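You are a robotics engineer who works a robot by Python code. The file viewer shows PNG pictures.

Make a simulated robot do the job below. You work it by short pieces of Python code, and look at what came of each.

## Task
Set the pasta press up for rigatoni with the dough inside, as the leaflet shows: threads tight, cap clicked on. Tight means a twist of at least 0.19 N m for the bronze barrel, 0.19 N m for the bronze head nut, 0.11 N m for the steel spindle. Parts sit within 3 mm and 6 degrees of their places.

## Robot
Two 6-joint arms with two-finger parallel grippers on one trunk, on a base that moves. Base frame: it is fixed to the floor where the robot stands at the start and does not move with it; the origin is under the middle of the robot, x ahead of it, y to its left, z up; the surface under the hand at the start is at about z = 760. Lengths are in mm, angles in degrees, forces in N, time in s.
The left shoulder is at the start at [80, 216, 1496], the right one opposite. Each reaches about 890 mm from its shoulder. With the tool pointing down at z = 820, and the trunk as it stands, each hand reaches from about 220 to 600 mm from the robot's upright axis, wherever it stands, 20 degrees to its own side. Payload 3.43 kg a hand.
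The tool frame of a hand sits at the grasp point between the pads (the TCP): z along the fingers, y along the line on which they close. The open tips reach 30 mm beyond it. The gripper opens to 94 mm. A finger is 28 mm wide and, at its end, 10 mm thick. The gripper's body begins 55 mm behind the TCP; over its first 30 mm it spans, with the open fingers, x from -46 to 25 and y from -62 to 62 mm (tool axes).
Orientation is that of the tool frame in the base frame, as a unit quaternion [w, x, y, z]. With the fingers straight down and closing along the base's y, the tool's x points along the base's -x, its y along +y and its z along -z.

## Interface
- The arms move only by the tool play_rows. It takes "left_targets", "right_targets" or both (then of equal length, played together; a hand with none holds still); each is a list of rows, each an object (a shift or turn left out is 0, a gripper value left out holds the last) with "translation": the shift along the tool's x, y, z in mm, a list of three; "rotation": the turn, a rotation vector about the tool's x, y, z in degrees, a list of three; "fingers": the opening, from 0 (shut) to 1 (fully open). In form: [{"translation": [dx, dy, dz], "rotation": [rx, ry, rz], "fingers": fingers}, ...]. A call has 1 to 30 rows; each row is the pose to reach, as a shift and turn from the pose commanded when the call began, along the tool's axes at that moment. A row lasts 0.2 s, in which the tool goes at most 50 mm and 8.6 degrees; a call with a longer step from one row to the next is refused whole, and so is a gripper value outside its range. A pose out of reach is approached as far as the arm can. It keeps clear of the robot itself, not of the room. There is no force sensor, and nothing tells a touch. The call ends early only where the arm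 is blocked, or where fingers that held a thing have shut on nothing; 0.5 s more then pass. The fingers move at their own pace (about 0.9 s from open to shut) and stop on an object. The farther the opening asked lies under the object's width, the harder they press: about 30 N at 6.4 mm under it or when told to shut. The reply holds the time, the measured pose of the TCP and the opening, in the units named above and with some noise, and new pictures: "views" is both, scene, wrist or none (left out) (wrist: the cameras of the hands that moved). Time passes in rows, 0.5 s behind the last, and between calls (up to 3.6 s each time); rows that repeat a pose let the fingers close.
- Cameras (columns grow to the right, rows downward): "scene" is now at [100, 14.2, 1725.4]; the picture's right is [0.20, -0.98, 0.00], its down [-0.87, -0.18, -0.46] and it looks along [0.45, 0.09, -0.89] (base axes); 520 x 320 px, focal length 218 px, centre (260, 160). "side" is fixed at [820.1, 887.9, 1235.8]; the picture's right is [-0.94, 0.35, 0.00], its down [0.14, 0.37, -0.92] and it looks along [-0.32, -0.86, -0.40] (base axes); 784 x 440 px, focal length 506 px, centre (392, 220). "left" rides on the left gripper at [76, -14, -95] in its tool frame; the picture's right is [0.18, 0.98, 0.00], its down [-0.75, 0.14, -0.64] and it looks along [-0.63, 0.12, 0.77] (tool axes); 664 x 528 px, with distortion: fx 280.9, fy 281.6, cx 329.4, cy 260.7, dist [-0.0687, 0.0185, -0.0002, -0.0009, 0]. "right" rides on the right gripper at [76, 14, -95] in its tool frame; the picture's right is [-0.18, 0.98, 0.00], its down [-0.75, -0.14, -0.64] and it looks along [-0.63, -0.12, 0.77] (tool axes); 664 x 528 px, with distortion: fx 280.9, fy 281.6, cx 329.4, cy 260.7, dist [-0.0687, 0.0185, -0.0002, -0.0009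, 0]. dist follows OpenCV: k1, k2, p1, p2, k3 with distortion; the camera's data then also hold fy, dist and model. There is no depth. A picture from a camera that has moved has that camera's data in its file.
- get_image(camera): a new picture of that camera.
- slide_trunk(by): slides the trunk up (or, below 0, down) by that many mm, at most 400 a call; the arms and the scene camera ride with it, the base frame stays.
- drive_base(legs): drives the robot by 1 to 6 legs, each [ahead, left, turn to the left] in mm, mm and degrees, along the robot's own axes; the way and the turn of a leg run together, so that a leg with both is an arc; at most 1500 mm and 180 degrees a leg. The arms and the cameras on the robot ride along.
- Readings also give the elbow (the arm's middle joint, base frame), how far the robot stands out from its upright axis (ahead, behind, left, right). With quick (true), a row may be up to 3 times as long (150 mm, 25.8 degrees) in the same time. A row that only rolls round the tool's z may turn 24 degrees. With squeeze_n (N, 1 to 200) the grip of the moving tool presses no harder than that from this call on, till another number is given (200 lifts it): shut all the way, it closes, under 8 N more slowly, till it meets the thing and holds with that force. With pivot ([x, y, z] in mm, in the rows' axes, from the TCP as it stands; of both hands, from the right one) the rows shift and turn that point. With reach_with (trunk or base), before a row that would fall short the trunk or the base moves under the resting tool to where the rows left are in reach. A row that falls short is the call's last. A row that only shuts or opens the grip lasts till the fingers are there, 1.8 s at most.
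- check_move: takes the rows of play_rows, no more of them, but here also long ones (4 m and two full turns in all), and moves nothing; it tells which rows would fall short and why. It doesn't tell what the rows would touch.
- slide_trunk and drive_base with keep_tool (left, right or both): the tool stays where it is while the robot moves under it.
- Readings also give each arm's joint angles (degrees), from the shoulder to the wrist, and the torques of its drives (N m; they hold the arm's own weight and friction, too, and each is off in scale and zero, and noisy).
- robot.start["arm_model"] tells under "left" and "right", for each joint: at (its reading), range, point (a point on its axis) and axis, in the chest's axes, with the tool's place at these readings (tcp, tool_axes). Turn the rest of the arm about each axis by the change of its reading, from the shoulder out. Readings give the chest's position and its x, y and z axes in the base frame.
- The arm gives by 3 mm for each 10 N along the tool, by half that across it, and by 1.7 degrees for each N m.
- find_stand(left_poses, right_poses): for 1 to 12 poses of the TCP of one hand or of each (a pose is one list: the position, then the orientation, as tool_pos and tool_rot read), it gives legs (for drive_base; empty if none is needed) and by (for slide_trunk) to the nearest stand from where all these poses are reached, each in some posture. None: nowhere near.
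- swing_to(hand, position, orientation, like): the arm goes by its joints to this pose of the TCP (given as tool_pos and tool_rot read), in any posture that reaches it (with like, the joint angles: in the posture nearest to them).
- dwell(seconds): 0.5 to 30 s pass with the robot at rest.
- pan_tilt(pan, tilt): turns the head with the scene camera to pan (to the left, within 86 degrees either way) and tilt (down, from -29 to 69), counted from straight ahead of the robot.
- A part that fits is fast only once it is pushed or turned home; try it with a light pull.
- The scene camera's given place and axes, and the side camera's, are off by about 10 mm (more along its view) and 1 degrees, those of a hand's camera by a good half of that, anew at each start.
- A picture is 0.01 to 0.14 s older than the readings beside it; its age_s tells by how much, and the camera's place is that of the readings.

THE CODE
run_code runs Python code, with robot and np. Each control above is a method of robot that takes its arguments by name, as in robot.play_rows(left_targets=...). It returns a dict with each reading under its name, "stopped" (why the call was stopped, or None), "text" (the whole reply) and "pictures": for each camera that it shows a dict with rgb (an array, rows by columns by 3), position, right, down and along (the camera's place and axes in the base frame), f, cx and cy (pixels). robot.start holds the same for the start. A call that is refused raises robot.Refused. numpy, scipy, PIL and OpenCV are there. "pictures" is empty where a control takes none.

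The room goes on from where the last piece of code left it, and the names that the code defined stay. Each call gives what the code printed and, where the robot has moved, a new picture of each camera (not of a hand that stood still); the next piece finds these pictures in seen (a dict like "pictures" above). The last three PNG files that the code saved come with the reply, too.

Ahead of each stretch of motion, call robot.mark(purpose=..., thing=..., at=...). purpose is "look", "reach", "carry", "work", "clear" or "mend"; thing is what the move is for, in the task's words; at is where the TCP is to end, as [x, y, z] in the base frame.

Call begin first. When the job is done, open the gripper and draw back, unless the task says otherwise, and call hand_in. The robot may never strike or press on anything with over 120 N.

Request:
begin()

```text
The code runs in /workdir/runs/start0.
clock: 0.0
left_tool_pos: [487.3, 359.0, 1028.1]
left_tool_rot: [0.001, 0.001, 1.0, -0.001]
left_gripper_width: 94.4
left_joint angles: [19.5, 13.7, 0.0, 97.5, 0.0, -111.2, -19.5]
left_joint torques: [0.57, 13.07, 0.21, 4.97, -0.01, 0.01, -0.01]
left_elbow: [193.4, 256.6, 1155.1]
right_tool_pos: [572.2, -156.3, 1075.8]
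right_tool_rot: [0.0, 0.001, 1.0, 0.0]
right_gripper_width: 94.2
right_joint angles: [-6.9, 25.6, 0.0, 88.7, 0.0, -114.2, 6.9]
right_joint torques: [-0.6, 16.15, 0.45, 7.28, -0.04, 0.01, -0.16]
right_elbow: [267.0, -195.1, 1185.8]
trunk travel left (down, up): [-827.0, 13.0]
robot x, y, heading: [0.8, 3.0, 0.2]
stands out: [617.0, 332.0, 422.0, 304.0]
chest position: [1.1, 0.1, 1496.9]
chest axes: [[1.0, 0.0, -0.0003], [0.0, 1.0, 0.0], [0.0003, 0.0, 1.0]]
head pan, tilt: [11.4, 62.3]
at 0 s; pictures: scene, right, left, side
```

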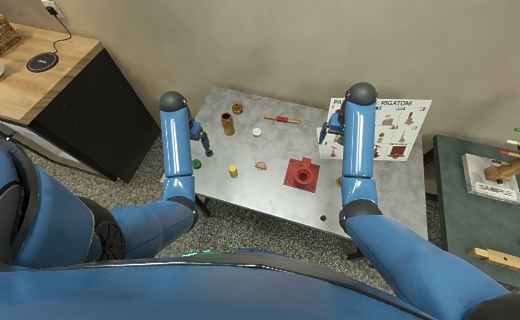

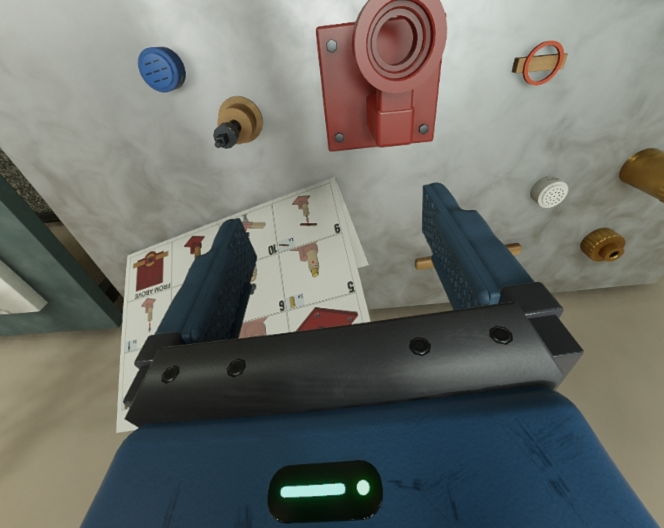

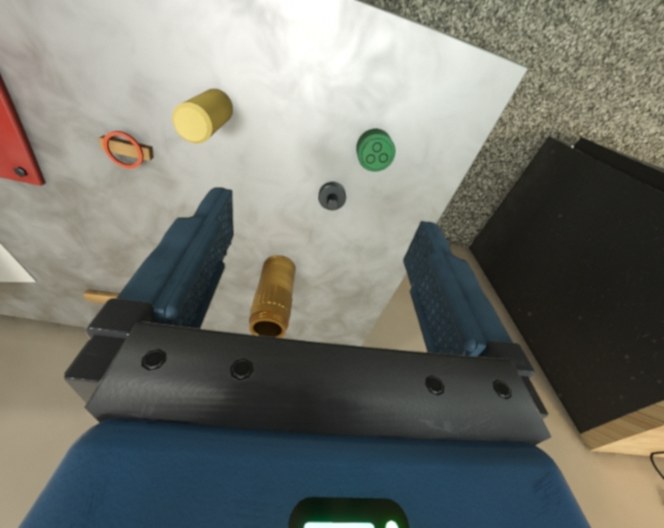

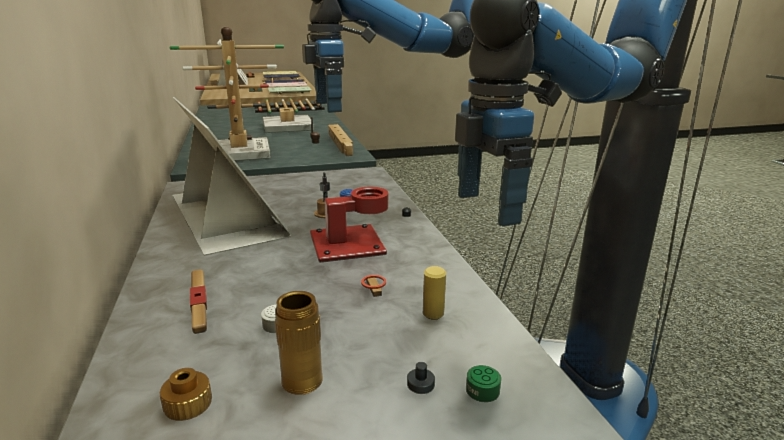

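```python
from PIL import Image
import cv2, json
S=robot.start
print(S.keys())
print(S['arm_model'])
for k,p in S['pictures'].items():
    print(k,{a:(b if a!='rgb' else b.shape) for a,b in p.items()})
def crop(p,box,z,name,rot=0):
    im=Image.fromarray(p['rgb'] if isinstance(p,dict) else p).crop(box)
    im=im.resize((int(im.width*z),int(im.height*z)),Image.BICUBIC)
    if rot: im=im.rotate(rot,expand=True)
    im.save(name)
crop(S['pictures']['scene'],(170,70,450,250),5,'a.png')
crop(S['pictures']['right'],(100,160,400,440),4,'b.png',180)
crop(S['pictures']['side'],(140,150,540,440),3.5,'c.png')
```

```text
dict_keys(['stopped', 'text', 'clock', 'left_tool_pos', 'left_tool_rot', 'left_gripper_width', 'left_joint angles', 'left_joint torques', 'left_elbow', 'right_tool_pos', 'right_tool_rot', 'right_gripper_width', 'right_joint angles', 'right_joint torques', 'right_elbow', 'trunk travel left (down, up)', 'robot x, y, heading', 'stands out', 'chest position', 'chest axes', 'head pan, tilt', 'pictures', 'arm_model'])
{'left': {'at': [19.55, 13.66, 0.0, 97.54, 0.0, -111.21, -19.55], 'range': [[-107.0, 107.0], [-66.0, 124.0], [0.0, 0.0], [2.0, 147.0], [-164.0, 164.0], [-115.0, 115.0], [-172.0, 172.0]], 'point': [[79.6, 215.6, 102.1], [79.6, 215.6, 0.2], [103.9, 224.2, -105.4], [194.3, 256.3, -343.2], [296.2, 292.4, -340.9], [485.9, 359.8, -262.7], [485.9, 359.8, -332.7]], 'axis': [[-0.0003, 0.0, 1.0], [0.3346, -0.9424, 0.0], [0.0, 0.0, 0.0], [0.3346, -0.9424, 0.0], [-0.8785, -0.3119, -0.3619], [0.3346, -0.9424, 0.0], [-0.0002, -0.0001, 1.0]], 'slides': [False, False, False, False, False, False, False], 'tcp': [485.9, 359.8, -467.7], 'tool_axes': [[-1.0, -0.0001, -0.0002], [-0.0001, 1.0, 0.0001], [0.0002, 0.0001, -1.0]]}, 'right': {'at': [-6.9, 25.57, 0.0, 88.67, 0.0, -114.25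, 6.9], 'range': [[-107.0, 107.0], [-66.0, 124.0], [0.0, 0.0], [2.0, 147.0], [-164.0, 164.0], [-115.0, 115.0], [-172.0, 172.0]], 'point': [[79.6, -215.7, 102.1], [79.6, -215.7, 0.2], [126.2, -210.0, -97.8], [268.2, -192.9, -310.7], [375.2, -179.9, -302.7], [570.7, -156.2, -213.9], [570.7, -156.2, -283.9]], 'axis': [[0.0003, 0.0, -1.0], [0.1202, -0.9927, 0.0], [0.0, 0.0, 0.0], [0.1202, -0.9927, 0.0], [0.9051, 0.1096, 0.4109], [0.1202, -0.9928, 0.0], [0.0002, 0.0, -1.0]], 'slides': [False, False, False, False, False, False, False], 'tcp': [570.7, -156.2, -418.9], 'tool_axes': [[-1.0, 0.0, -0.0002], [0.0, 1.0, 0.0], [0.0002, 0.0, -1.0]]}}
scene {'position': array([ 100. ,   14.2, 1725.4]), 'right': array([ 0.1981, -0.9802,  0.    ]), 'down': array([-0.8683, -0.1755, -0.4639]), 'along': array([ 0.4547,  0.0919, -0.8859]), 'f': 217.8, 'cx': 260.0, 'cy': 160.0, 'age_s': 0.022, 'rgb': (320, 520, 3)}
right {'position': array([ 493.8, -141.6, 1171.4]), 'right': array([ 1.838e-01,  9.830e-01, -3.000e-04]), 'down': array([ 0.7534, -0.1407,  0.6423]), 'along': array([ 0.6313, -0.1184, -0.7663]), 'f': 280.9, 'cx': 329.4, 'cy': 260.7, 'fy': 281.6, 'dist': array([-0.0687,  0.0185, -0.0002, -0.0009,  0.    ]), 'model': 'radial', 'age_s': 0.034, 'rgb': (528, 664, 3)}
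left {'position': array([ 409.2,  345.9, 1125. ]), 'right': array([-1.851e-01,  9.827e-01, -9.000e-04]), 'down': array([0.7534, 0.1424, 0.6421]), 'along': array([ 0.6311,  0.1181, -0.7667]), 'f': 280.9, 'cx': 329.4, 'cy': 260.7, 'fy': 281.6, 'dist': array([-0.0687,  0.0185, -0.0002, -0.0009,  0.    ]), 'model': 'radial', 'age_s': 0.043, 'rgb': (528, 664, 3)}
side {'position': array([ 820.1,  887.9, 1235.8]), 'right': array([-0.9361,  0.3516,  0.    ]), 'down': array([ 0.1392,  0.3706, -0.9183]), 'along': array([-0.3229, -0.8597, -0.3958]), 'f': 506.0, 'cx': 392.0, 'cy': 220.0, 'age_s': 0.044, 'rgb': (440, 784, 3)}
at 0 s; pictures: a.png, b.png, c.png
```

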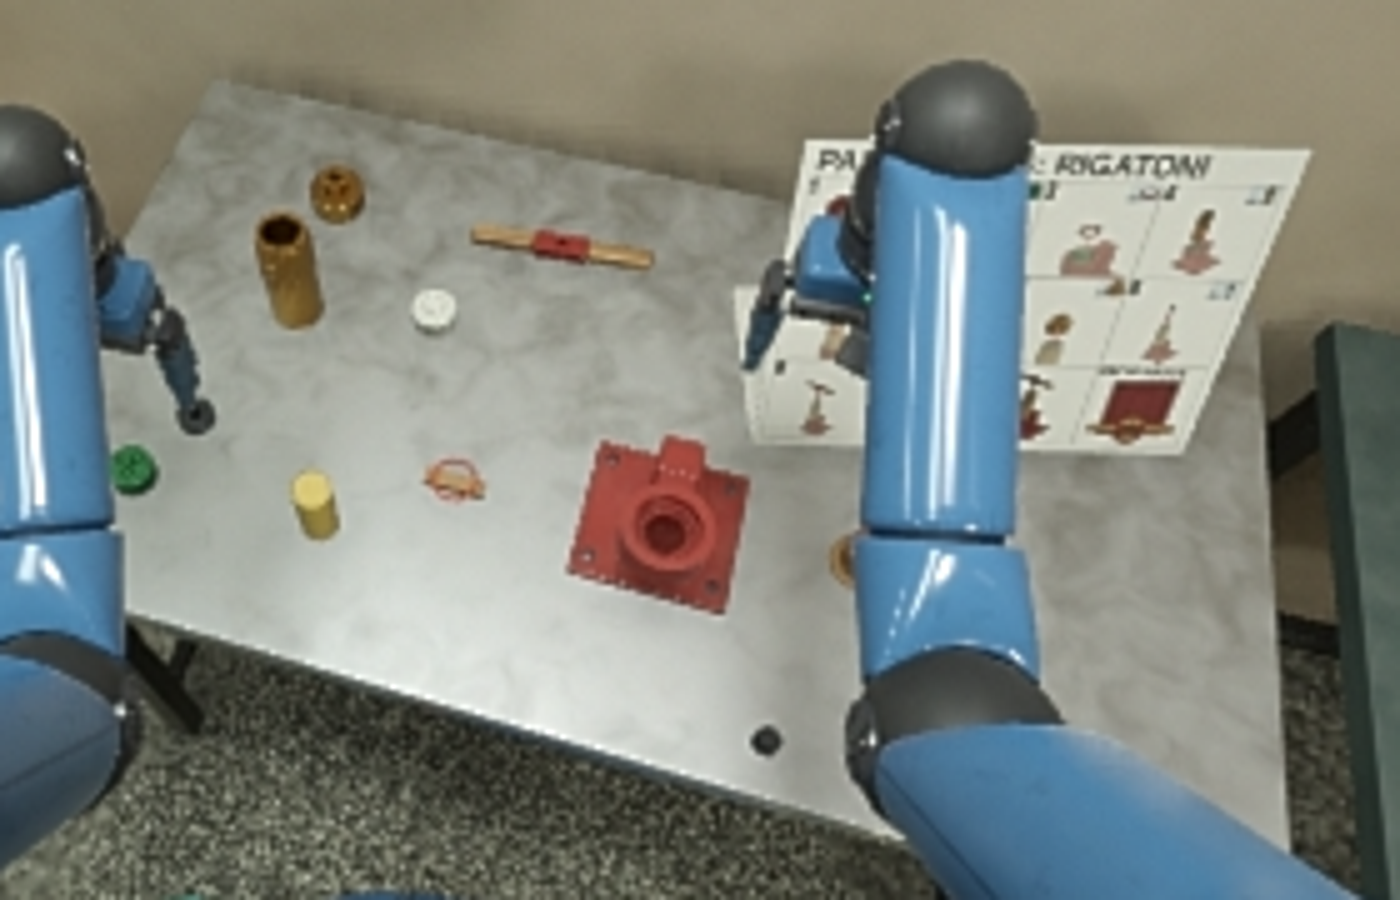

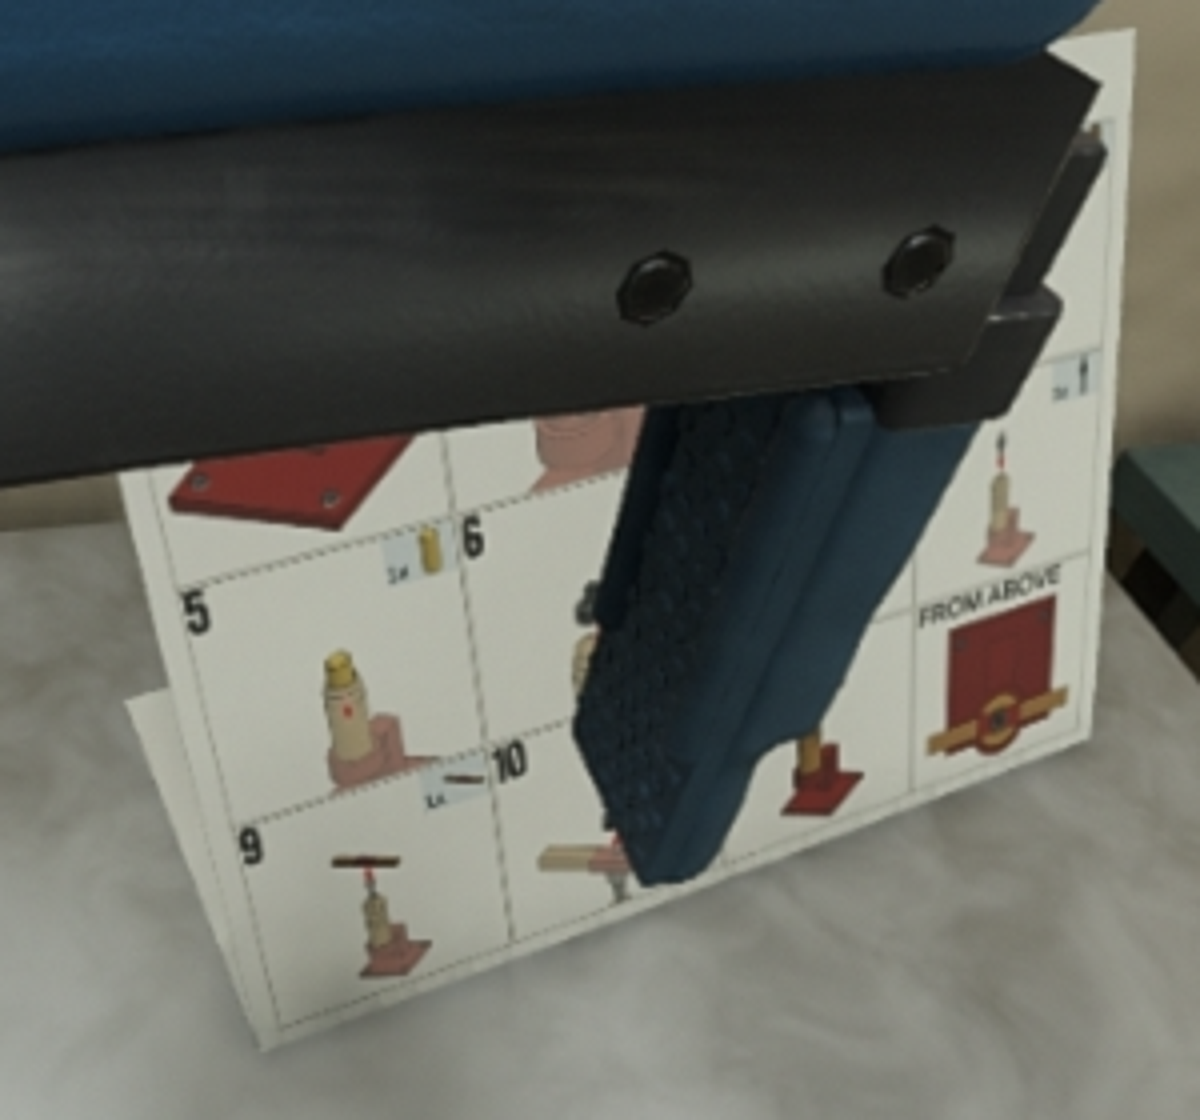

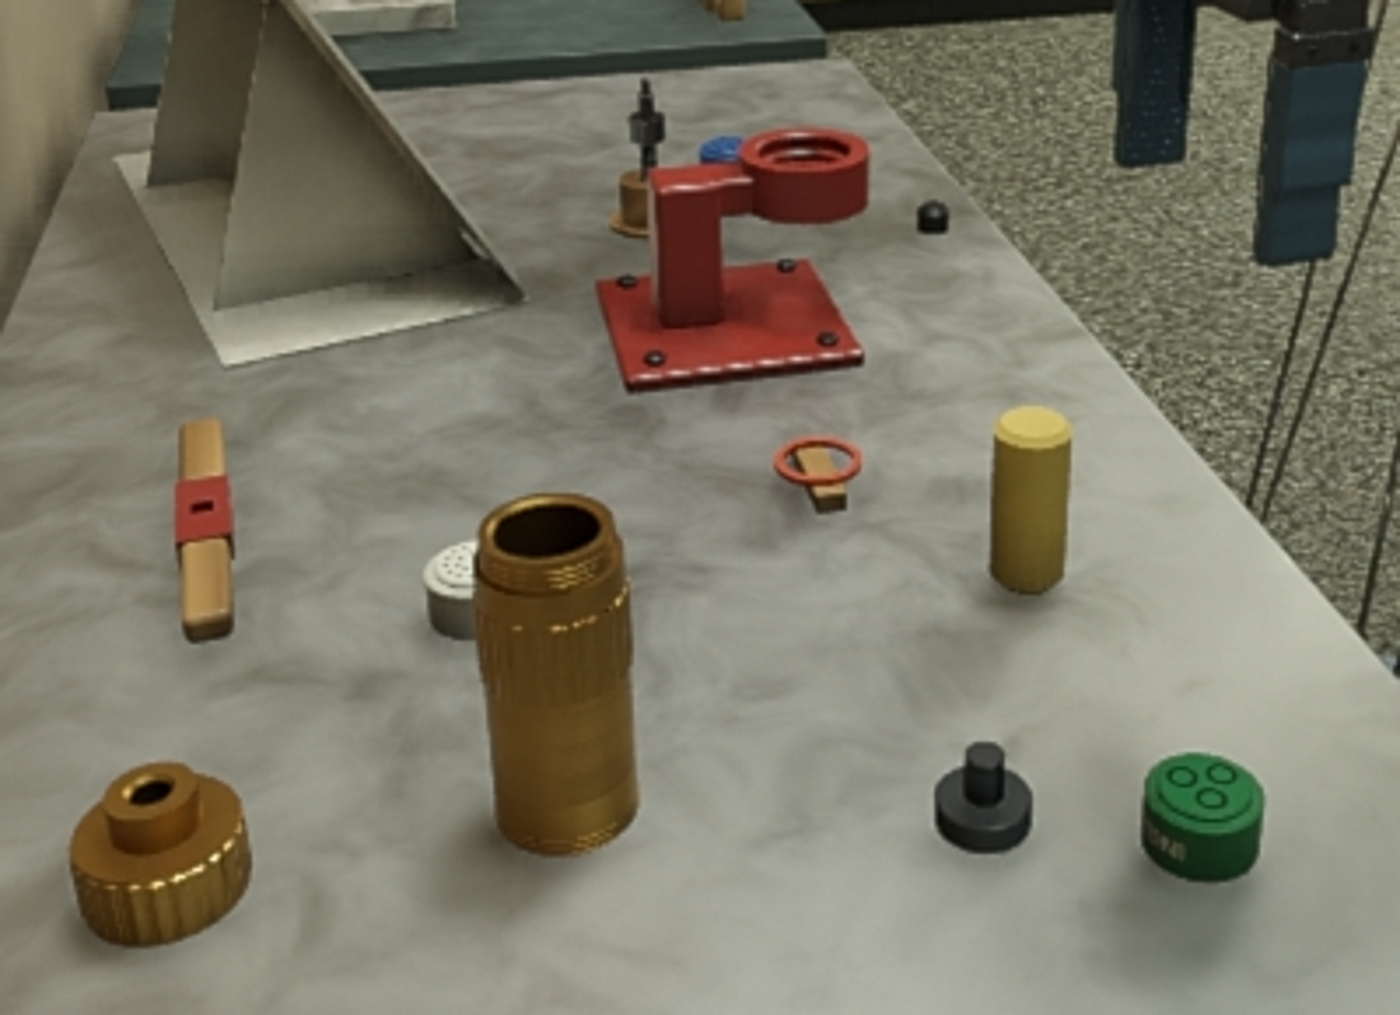

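```python
from scipy.spatial.transform import Rotation as Rot
np.set_printoptions(precision=2,suppress=True,linewidth=160)
def ray(p,u,v):
    if 'dist' in p:
        K=np.array([[p['f'],0,p['cx']],[0,p['fy'],p['cy']],[0,0,1.]])
        x,y=cv2.undistortPointsIter(np.array([[[u,v]]],float),K,np.array(p['dist']),None,None,(cv2.TERM_CRITERIA_COUNT|cv2.TERM_CRITERIA_EPS,50,1e-9))[0,0]
    else:
        x=(u-p['cx'])/p['f'];y=(v-p['cy'])/p['f']
    d=x*np.array(p['right'])+y*np.array(p['down'])+np.array(p['along'])
    return np.array(p['position'],float),d/np.linalg.norm(d)
def atz(p,u,v,z):
    o,d=ray(p,u,v);return o+d*(z-o[2])/d[2]
def proj(p,X):
    X=np.atleast_2d(np.array(X,float))-p['position']
    c=np.stack([X@p['right'],X@p['down'],X@p['along']],1)
    x=c[:,0]/c[:,2];y=c[:,1]/c[:,2]
    if 'dist' in p:
        k1,k2,p1,p2,k3=p['dist'];r2=x*x+y*y;s=1+k1*r2+k2*r2*r2+k3*r2**3
        x,y=x*s+2*p1*x*y+p2*(r2+2*x*x),y*s+p1*(r2+2*y*y)+2*p2*x*y
    return np.stack([p['cx']+p['f']*x,p['cy']+p.get('fy',p['f'])*y],1)
def tri(obs):
    A=np.zeros((3,3));b=np.zeros(3);R=[]
    for p,u,v in obs:
        o,d=ray(p,u,v);M=np.eye(3)-np.outer(d,d);A+=M;b+=M@o;R.append((o,M))
    X=np.linalg.solve(A,b)
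    return X,[round(float(np.linalg.norm(M@(X-o))),1) for o,M in R]
P0=S['pictures'];sc,sd,L0,R0=P0['scene'],P0['side'],P0['left'],P0['right']
def s5(u,v):return (sc,170+u/5,70+v/5)
def d35(u,v):return (sd,140+u/3.5,150+v/3.5)
T={'green top':[s5(132,466),d35(1204,785),(L0,377,154)],
'piston top':[d35(985,755),(L0,332,201)],
'dough top':[s5(312,490),d35(1033,424),(L0,192,122)],
'barrel top':[s5(283,231),d35(547,527),(L0,268,325)],
'ring':[s5(455,480),d35(818,461),(L0,122,149),(R0,543,62)],
'white':[s5(433,306),(R0,553,194)],
'nut':[s5(337,183),d35(151,790),(R0,614,249)],
'handle':[s5(562,243),d35(203,506)],
'stand':[s5(666,524),d35(805,149),(R0,401,36)],
'spindle top':[d35(645,80),(R0,220,143)],
'cap':[s5(766,740),d35(932,214)],
'blue':[d35(725,148),(R0,158,70)],
'leaf BL':[s5(750,443),d35(527,300),(R0,334,178)],
'leaf BR':[s5(1183,454),(R0,127,255)],
'leaf TR':[s5(1310,151),(R0,116,432)],
}
for k,o in T.items():print(k,*tri(o))
print(atz(*s5(750,443),760),atz(*s5(1183,454),760))
```

```text
green top [513.18 421.11 772.91] [6.2, 1.5, 6.3]
piston top [587.81 382.96 780.84] [0.2, 0.2]
dough top [497.7  224.26 827.61] [2.5, 2.8, 4.5]
barrel top [740.56 315.89 879.03] [5.1, 2.1, 5.0]
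ring [565.16 107.56 763.63] [5.6, 5.9, 6.4, 5.4]
white [741.82 162.1  789.37] [1.0, 1.0]
nut [883.08 306.07 790.76] [5.3, 6.7, 9.3]
handle [872.14  44.26 760.42] [1.8, 1.8]
stand [506.64 -85.82 862.79] [7.7, 3.4, 6.0]
spindle top [ 562.82 -277.24  853.33] [3.5, 3.5]
cap [ 369.51 -215.9   747.87] [2.8, 2.8]
blue [ 484.7  -355.71  764.88] [2.4, 2.4]
leaf BL [ 671.47 -174.39  747.68] [7.5, 3.5, 7.5]
leaf BR [ 770.47 -634.99  714.4 ] [3.6, 3.6]
leaf TR [ 904.83 -576.16 1015.53] [9.0, 9.0]
[ 662.95 -179.33  760.  ] [ 736.11 -604.14  760.  ]
at 0 s; pictures: none, as the robot has not moved
```

```python
from scipy.optimize import least_squares
AM=S['arm_model']
def fk(h,q,pts=False):
    m=AM[h];R=np.eye(3);t=np.zeros(3);P=[]
    for i in range(7):
        a=np.array(m['axis'][i]);p=np.array(m['point'][i])
        P.append(R@p+t)
        if np.linalg.norm(a)<.5: continue
        Ri=Rot.from_rotvec(a/np.linalg.norm(a)*np.radians(q[i]-m['at'][i])).as_matrix()
        t=R@(p-Ri@p)+t;R=R@Ri
    out=(R@np.array(m['tcp'])+t,R@np.array(m['tool_axes']).T)
    return out+(np.array(P),) if pts else out
for dz in range(-800,-350,50):
    rs=[]
    for q1 in np.arange(-66,124,1.):
        for q3 in np.arange(2,147,1.):
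            if q1+q3>115 or q1+q3<-115: continue
            rs.append((q1,q3))
    break
m=AM['left']
# planar model
res=[]
for q1,q3 in rs[::3]:
    p,R=fk('left',[0,q1,0,q3,0,-(q1+q3),0]);res.append((p[0]-79.6,p[2],q1,q3))
res=np.array(res)
for dz in range(-850,-150,50):
    k=abs(res[:,1]-dz)<6
    if k.any():print(dz,res[k,0].min(),res[k,0].max())
print(fk('left',[0,0,0,0,0,0,0],True))
for (u,v) in [(222,82),(130,620),(890,840),(1260,325),(1290,850)]: print(atz(*s5(u,v),750))
print(atz(L0,527,69,750),atz(L0,365,345,750))
```

```text
-850 -243.20461893030532 237.57931760153784
-800 -344.99289874275746 344.322343673937
-750 -420.1285550836608 418.93389966064206
-700 -476.7836296578887 476.62923479370863
-650 -523.175530450218 523.4397127436987
-600 -560.5607841534276 558.3562997141255
-550 -591.3653723756743 593.5676641162116
-500 -11.549808457778141 618.3512980289833
-450 115.3367032048433 639.3630942381217
-400 523.6920890987587 656.3795369682415
-350 579.5263101066358 669.508183889568
-300 613.6475350175892 677.3651729350464
-250 640.172869702221 682.5117660774775
-200 658.4491723880573 684.0380031331282
(array([  79.98,  215.64, -884.82]), array([[-1., -0.,  0.],
       [-0.,  1.,  0.],
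       [-0.,  0., -1.]]), array([[  79.6 ,  215.6 ,  102.1 ],
       [  79.6 ,  215.61,    0.2 ],
       [  79.71,  215.59, -108.5 ],
       [ 116.78,  215.62, -362.23],
       [  79.83,  215.56, -463.85],
       [  79.94,  215.62, -679.82],
       [  79.95,  215.63, -749.82]]))
[1045.31  491.01  750.  ]
[365.59 373.02 750.  ]
[ 307.48 -326.06  750.  ]
[ 922.01 -708.61  750.  ]
[ 366.47 -658.64  750.  ]
[394.47 573.83 750.  ] [955.35 533.45 750.  ]
at 0 s; pictures: none, as the robot has not moved
```

```python
for i in range(3):
    r=robot.get_image(camera='right');print(r.keys() if i==0 else '',r['text'][:300]);print({a:b for a,b in r['pictures']['right'].items() if a in('position','along','right')})
print([a for a in dir(robot) if not a.startswith('_')])
r=robot.check_move(right_targets=[{"translation":[0,-100,0],"rotation":[0,-30,0]}]);print(r)
def avgimg(cam,n=6):
    ps=[robot.get_image(camera=cam)['pictures'][cam] for i in range(n)]
    p=dict(ps[0]);p['rgb']=np.mean([q['rgb'].astype(float) for q in ps],0).round().astype(np.uint8)
    for k in('position','right','down','along'):p[k]=np.mean([q[k] for q in ps],0)
    return p
A0={c:avgimg(c,4) for c in('scene','side','left','right')}
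crop(A0['side'],(392,0,784,440),3,'a.png')
crop(A0['scene'],(0,0,520,320),3,'b.png')
crop(A0['right'],(120,0,664,290),2.7,'c.png')
```

```text
dict_keys(['stopped', 'text', 'taken', 'pictures']) taken
{'position': array([ 493.8, -141.6, 1171.4]), 'right': array([ 0.18,  0.98, -0.  ]), 'along': array([ 0.63, -0.12, -0.77])}
 taken
{'position': array([ 493.8, -141.6, 1171.4]), 'right': array([ 0.18,  0.98, -0.  ]), 'along': array([ 0.63, -0.12, -0.77])}
 taken
{'position': array([ 493.8, -141.6, 1171.4]), 'right': array([ 0.18,  0.98, -0.  ]), 'along': array([ 0.63, -0.12, -0.77])}
['Refused', 'start']
{'stopped': None, 'text': 'every row is in reach', 'every row is in reach': '', 'pictures': {}}
at 0 s; pictures: scene, side, a.png, b.png, c.png
```

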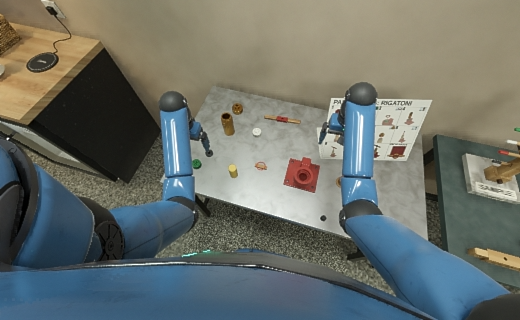

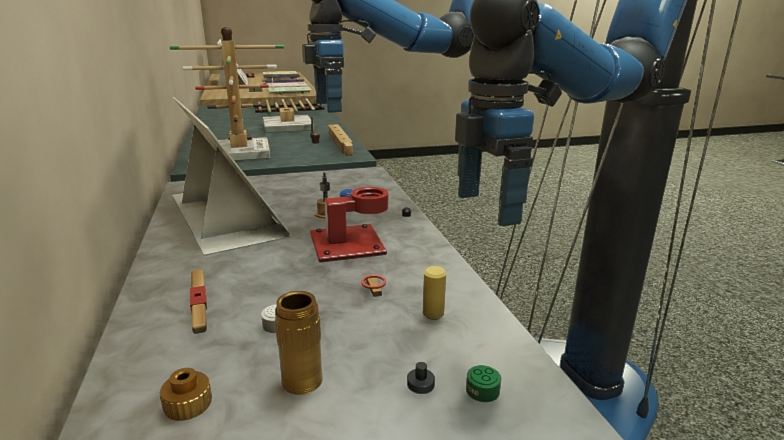

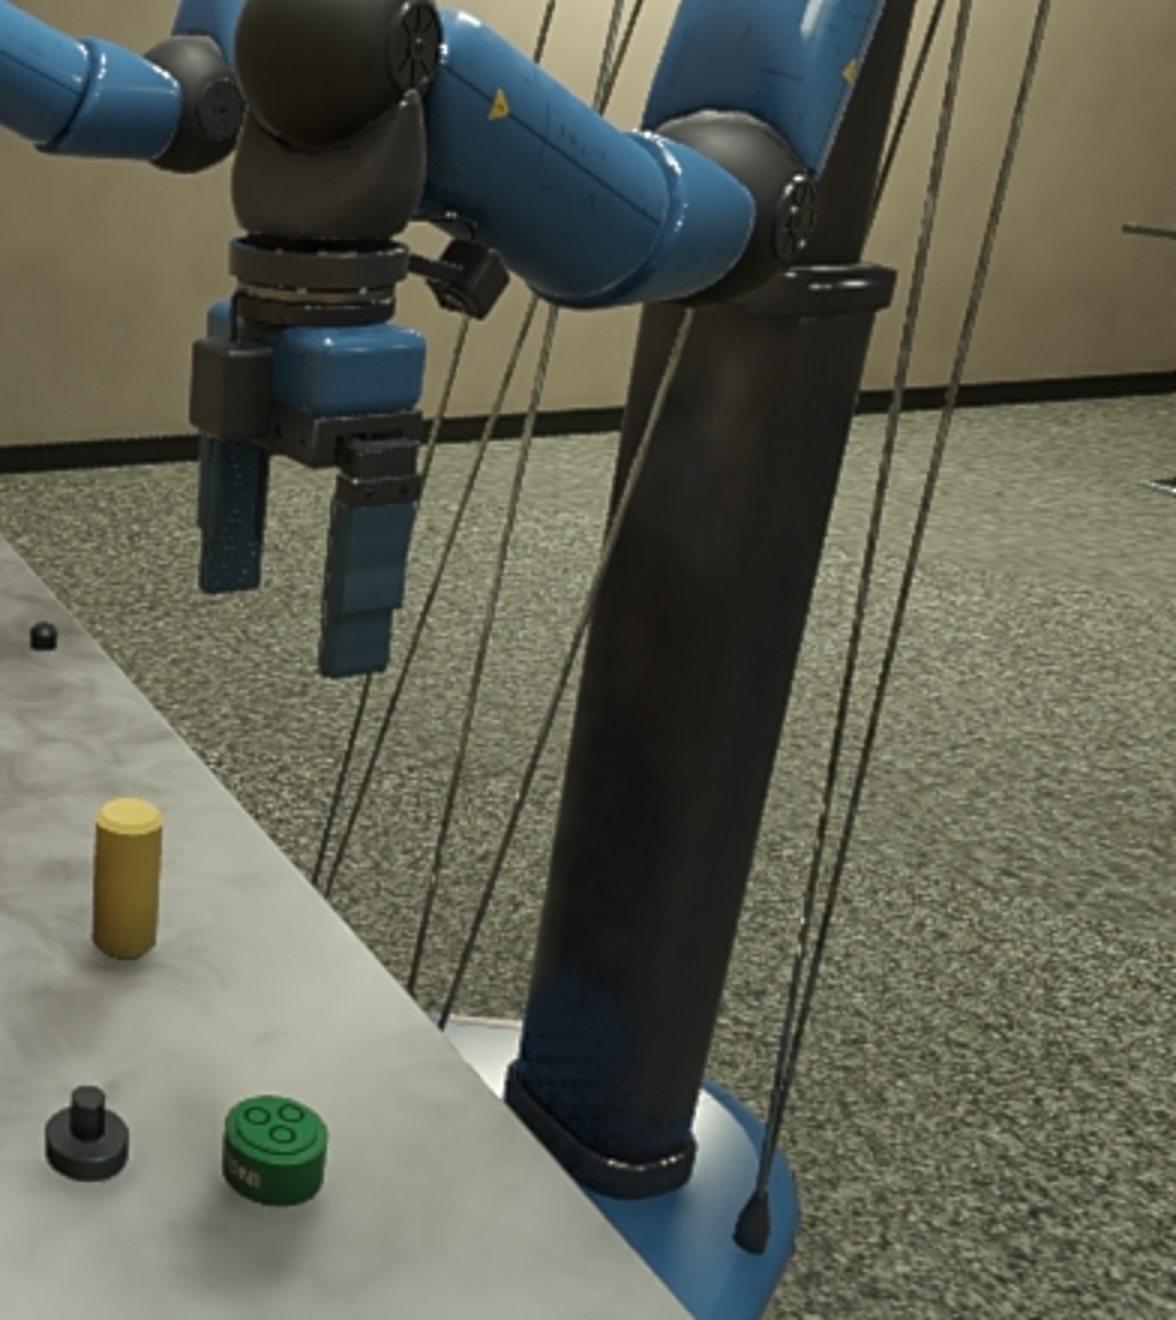

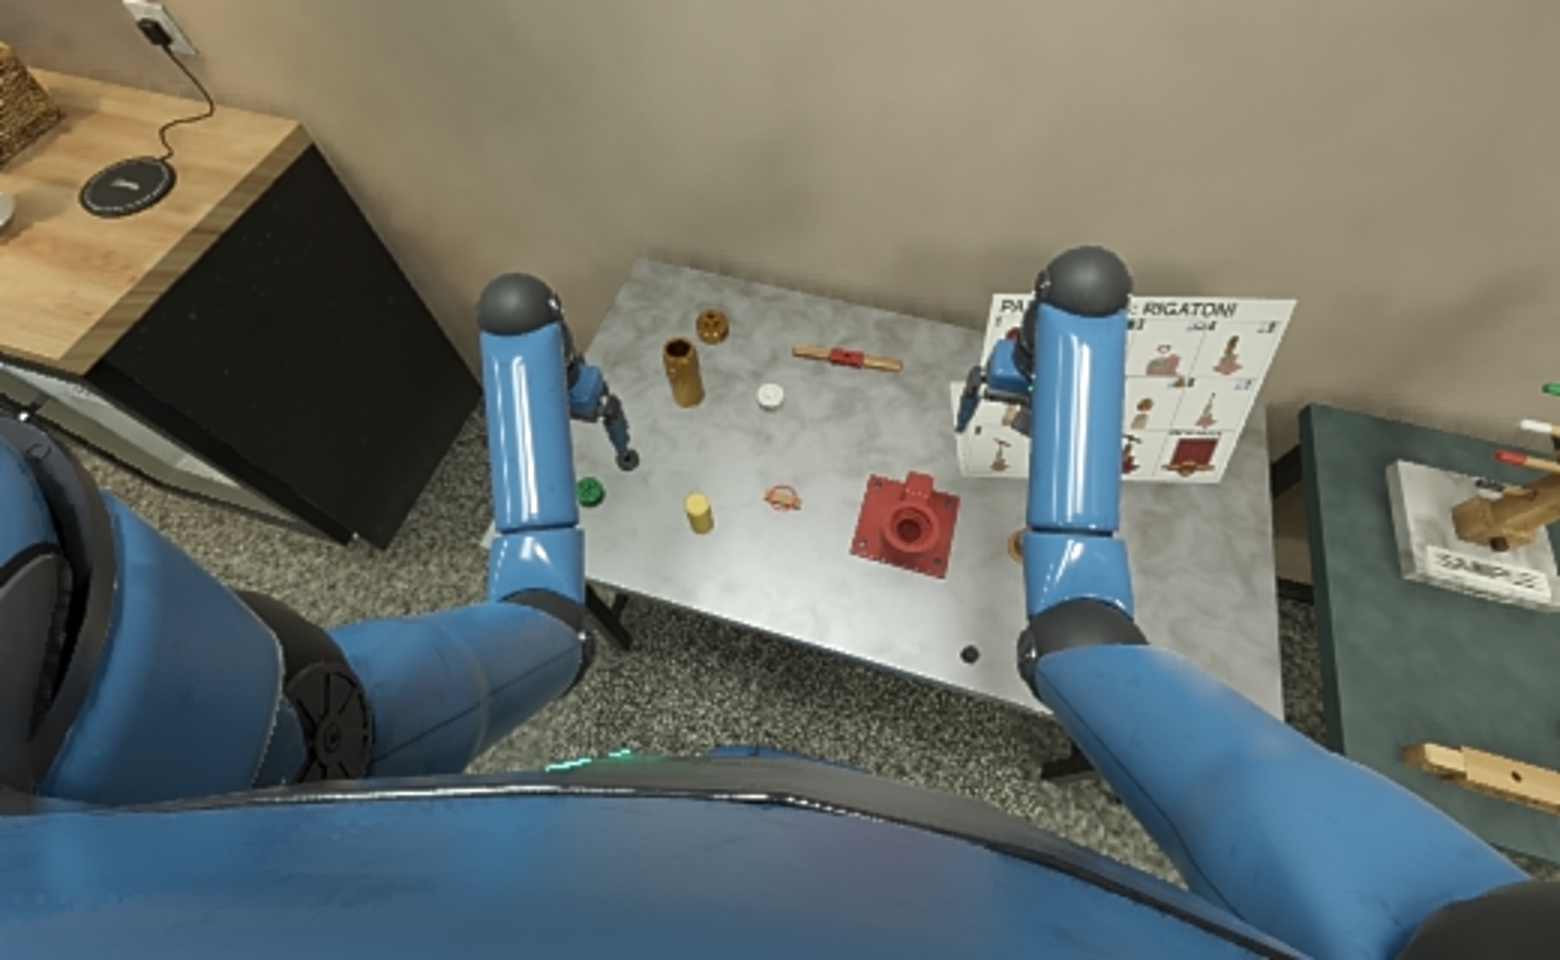

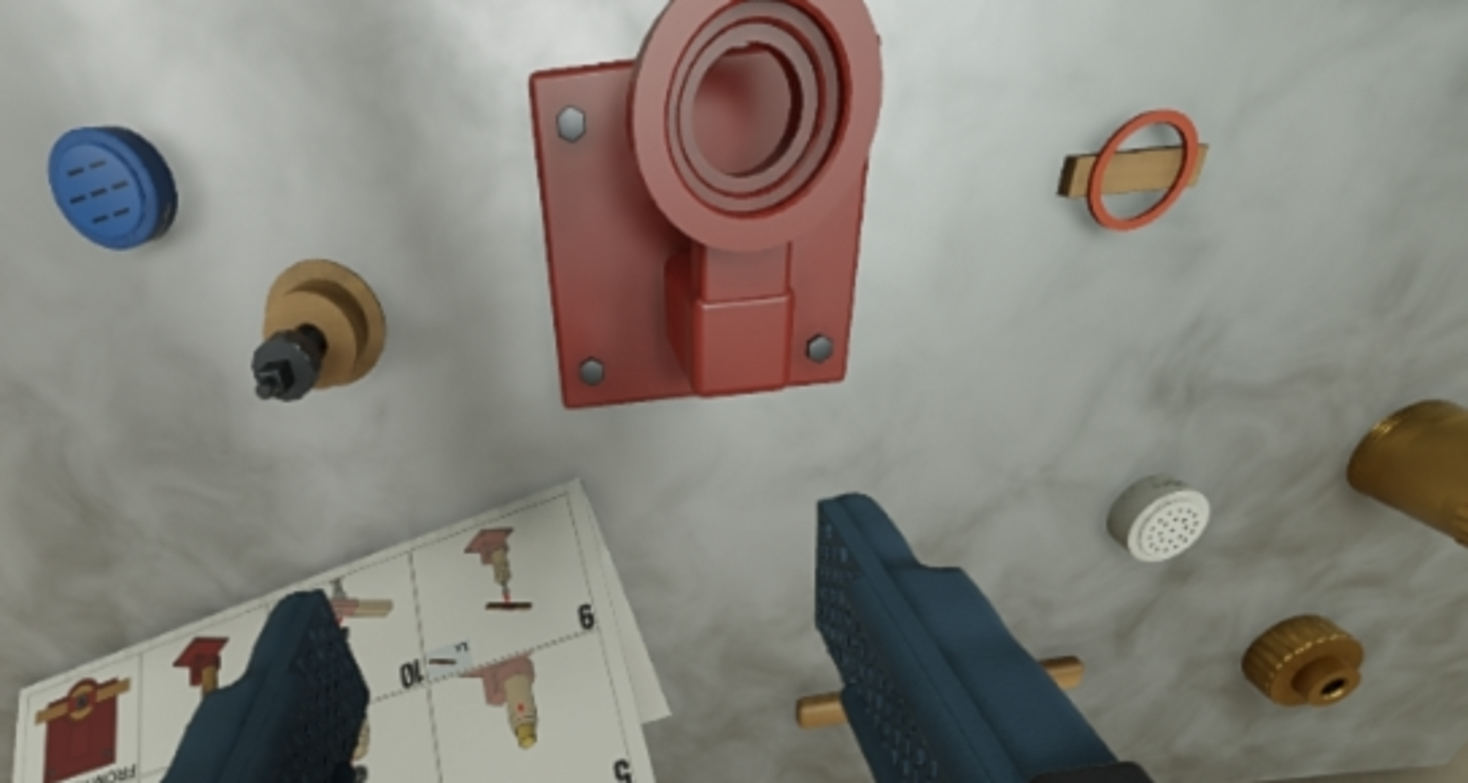

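```python
from scipy.spatial.transform import Slerp
RD=np.diag([-1.,1,-1])
def Rz(a):return Rot.from_euler('z',a,degrees=True).as_matrix()
def Ry(a):return Rot.from_euler('y',a,degrees=True).as_matrix()
def Rx(a):return Rot.from_euler('x',a,degrees=True).as_matrix()
def ori(yaw=0,pitch=0,roll=0):return Rz(yaw)@Ry(-pitch)@Rz(roll)@RD
def q2R(q):return Rot.from_quat([q[1],q[2],q[3],q[0]]).as_matrix()
def R2q(R):
    x,y,z,w=Rot.from_matrix(R).as_quat();return [float(w),float(x),float(y),float(z)]
CMD={h:[np.array(S[h+'_tool_pos'],float),RD.copy(),1.0] for h in('left','right')}
LAST=S;LOG=[S]
def meas(h,r=None):
    r=r or LAST;return np.array(r[h+'_tool_pos'],float),q2R(r[h+'_tool_rot'])
def rows_of(h,poses):
    p0,R0_,_=CMD[h];out=[]
    for p,R,f in poses:
        d={'translation':[float(x) for x in R0_.T@(np.array(p)-p0)],'rotation':[float(x) for x in Rot.from_matrix(R0_.T@R).as_rotvec(degrees=True)]}
        if f is not None:d['fingers']=float(np.clip(f,0,1))
        out.append(d)
    return out
def show(r,hs=('left','right')):
    print('t',r.get('clock'),'stopped:',r['stopped'],'chest',r.get('chest position'))
    for h in hs:
        p,R=meas(h,r)
        print(h,p,'err',p-CMD[h][0],'rot err',Rot.from_matrix(R@CMD[h][1].T).as_rotvec(degrees=True),'w',r[h+'_gripper_width'],'\n  q',r[h+'_joint angles'],'tq',r[h+'_joint torques'])
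    if r['stopped']:print(r['text'])
def play(quiet=False,**kw):
    global LAST
    a={};hs=[]
    for h in('left','right'):
        if h in kw:
            hs.append(h);a[h+'_targets']=rows_of(h,kw[h])
    r=robot.play_rows(**a,**{k:v for k,v in kw.items() if k not in('left','right')})
    LAST=r;LOG.append(r)
    for h in hs:
        p,R,f=kw[h][-1];fs=[x[2] for x in kw[h] if x[2] is not None]
        CMD[h]=[np.array(p,float),R,fs[-1] if fs else CMD[h][2]]
    if not quiet or r['stopped']:show(r,hs)
    if r['stopped']:
        for h in hs:CMD[h][0],CMD[h][1]=meas(h,r)
        raise RuntimeError('stopped')
    return r
def path(h,wps,f=None,v=42,w=7.8,n=None,blend=30,start=None,fr=(0,1)):
    "smooth path through waypoints (p,R); corners rounded; eased ends"
    st=start or CMD[h]
    P=[np.array(st[0],float)]+[np.array(x[0],float) for x in wps];Rs=[st[1]]
    for x in wps:Rs.append(Rs[-1] if x[1] is None else x[1])
    c=[max(np.linalg.norm(P[i+1]-P[i])/v,np.degrees(Rot.from_matrix(Rs[i].T@Rs[i+1]).magnitude())/w,1e-3) for i in range(len(wps))]
    s=np.r_[0,np.cumsum(c)];L=s[-1];sl=Slerp(s,Rot.from_matrix(np.array(Rs)));P=np.array(P)
    def prof(n):
        k=np.arange(n);u=np.minimum(1,np.minimum((k+1)/2.2,(n-k)/2.8));return u
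    if n is None:
        n=1
        while prof(n).sum()<L:n+=1
    u=prof(n);ss=np.cumsum(u)/u.sum()*L;out=[]
    for k,t in enumerate(ss):
        t=min(t,L);b=min(blend/v,t,L-t);tt=np.linspace(t-b,t+b,9)
        p=np.array([np.interp(tt,s,P[:,j]).mean() for j in range(3)])
        out.append((p,sl(t).as_matrix(),f if (f is not None and (k+1)/n>=fr[0]) else None))
    return out
def check(**kw):
    print(robot.check_move(**{h+'_targets':rows_of(h,p) for h,p in kw.items()})['text'])
def ik(h,p,R,chest=None,q0=None,head=0):
    chest=np.array(LAST['chest position'] if chest is None else chest,float);idx=[0,1,3,4,5,6]
    pc=Rz(-head)@(np.array(p)-chest);Rc=Rz(-head)@R
    q0=np.array(q0 if q0 is not None else LAST[h+'_joint angles'],float)
    def f(x):
        q=np.zeros(7);q[idx]=x;a,b=fk(h,q);return np.r_[a-pc,5*Rot.from_matrix(b@Rc.T).as_rotvec(degrees=True)]
    s=least_squares(f,q0[idx]);q=np.zeros(7);q[idx]=s.x;return q,round(float(np.linalg.norm(s.fun)),1)
pa=path('right',[((620,-330,1085),ori(0,22,8))])
pb=path('right',[((659,-415,1090),ori(6,40,10.6))],start=pa[-1])
print(len(pa),len(pb));check(right=pa+pb);print(ik('right',*pa[-1][:2]),ik('right',*pb[-1][:2]))
robot.mark(purpose='look',thing='leaflet',at=[659,-415,1090])
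r1=play(right=pa,views='wrist');r2=play(right=pb,views='both')
V1=r1['pictures']['right'];V2=avgimg('right',4)
crop(V1,(60,0,604,340),2.8,'a.png',180);crop(V2,(60,0,604,340),2.8,'b.png',180)
```

```text
6 5
every row is in reach
(array([ 13.9 ,  22.39,   0.  ,  92.25,   5.17, -93.24, -20.64]), 0.0) (array([ 25.5 ,  24.2 ,   0.  ,  84.2 ,  20.45, -73.86, -41.67]), 0.0)
t 2.2 stopped: None chest [1.0, -0.1, 1496.9]
right [ 620.3 -331.  1087. ] err [ 0.3 -1.   2. ] rot err [ 0.15  0.18 -0.03] w 94.2 
  q [13.9, 22.8, 0.0, 92.2, 5.1, -93.9, -20.6] tq [-0.58, 16.02, -0.26, 7.34, 0.04, 0.34, -0.02]
t 3.7 stopped: None chest [1.2, -0.3, 1496.9]
right [ 657.  -415.1 1092.1] err [-2.  -0.1  2.1] rot err [0.14 0.22 0.1 ] w 94.2 
  q [25.6, 24.3, 0.0, 84.6, 20.5, -74.5, -41.5] tq [-0.96, 17.07, 0.26, 8.45, 0.21, 0.56, -0.07]
at 4 s; pictures: scene, right, side, a.png, b.png
```

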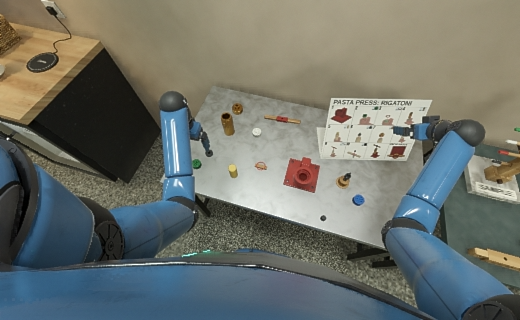

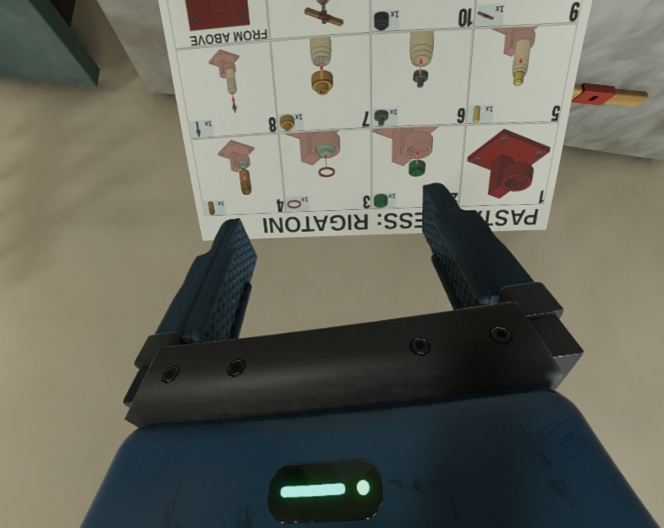

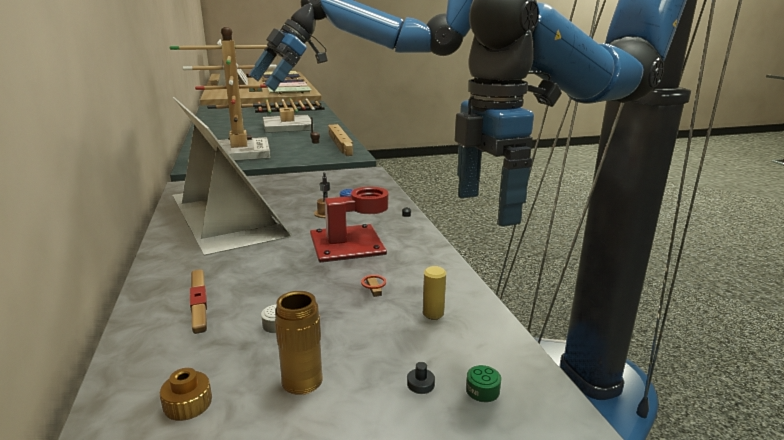

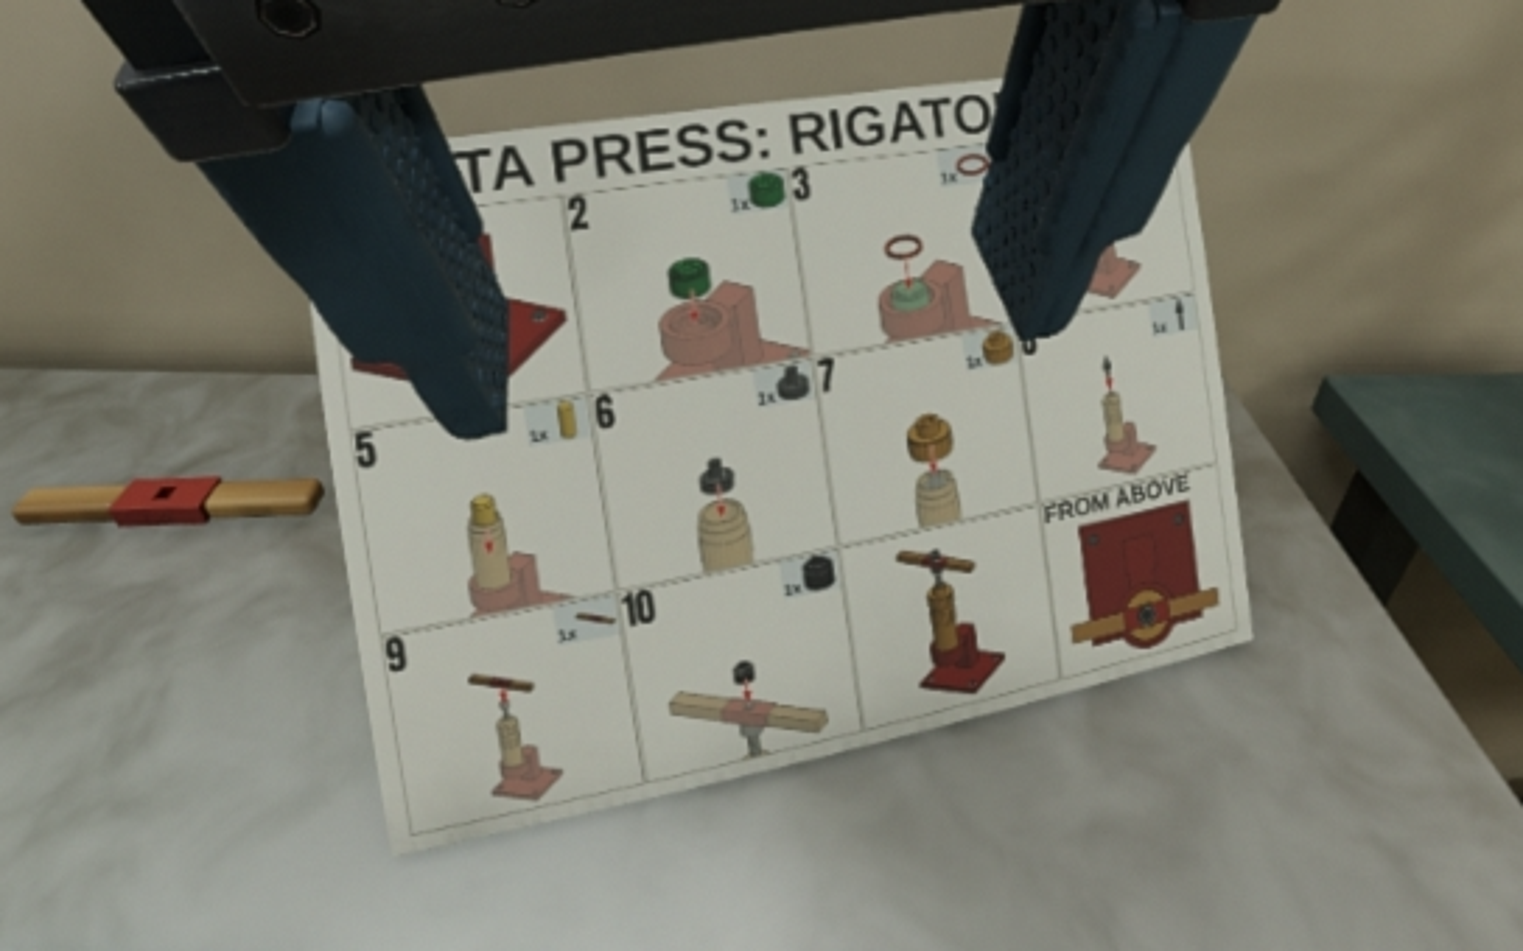

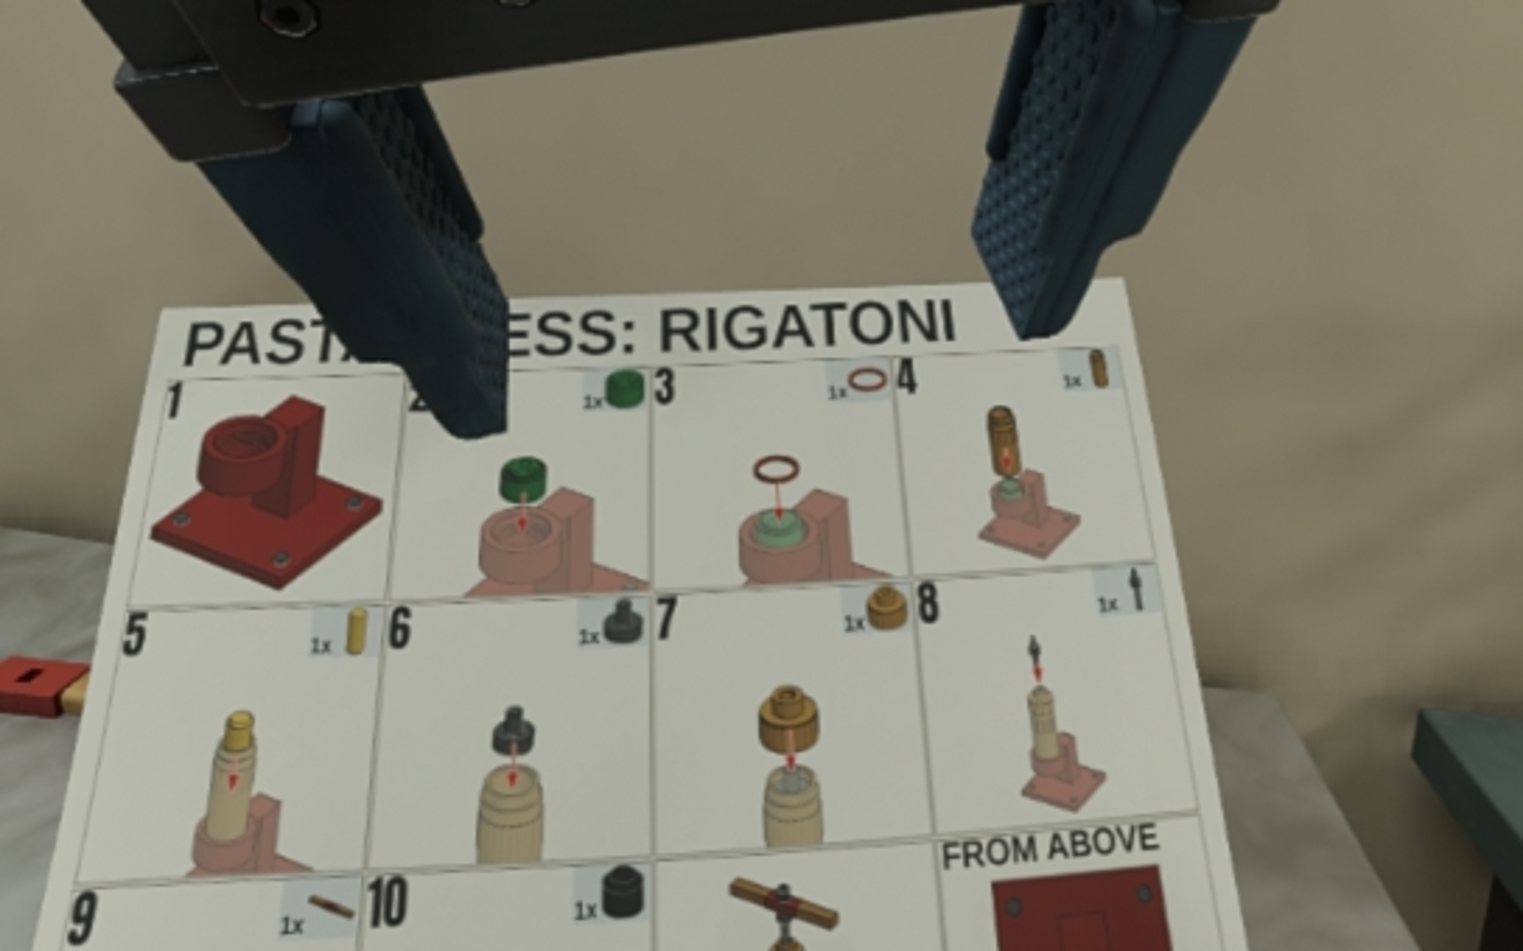

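```python
A1={c:avgimg(c,6) for c in('scene','side','left')}
crop(V2,(180,0,600,230),4,'a.png',180)
crop(V1,(150,30,470,220),5,'b.png',180)
def mosaic(items,name,cols=3,sz=500):
    n=len(items);im=Image.new('RGB',(cols*sz,((n+cols-1)//cols)*sz))
    for i,(p,cx,cy,hw) in enumerate(items):
        a=Image.fromarray(p['rgb'] if isinstance(p,dict) else p).crop((cx-hw,cy-hw,cx+hw,cy+hw)).resize((sz,sz),Image.BICUBIC);im.paste(a,((i%cols)*sz,(i//cols)*sz))
    im.save(name)
s_=A1['side']
mosaic([(s_,325,195,25),(s_,406,212,10),(s_,372,200,25),(s_,374,284,20),(A0['right'],235,125,25),(s_,483,383,25)],'c.png')
```

```text
at 4 s; pictures: a.png, b.png, c.png
```

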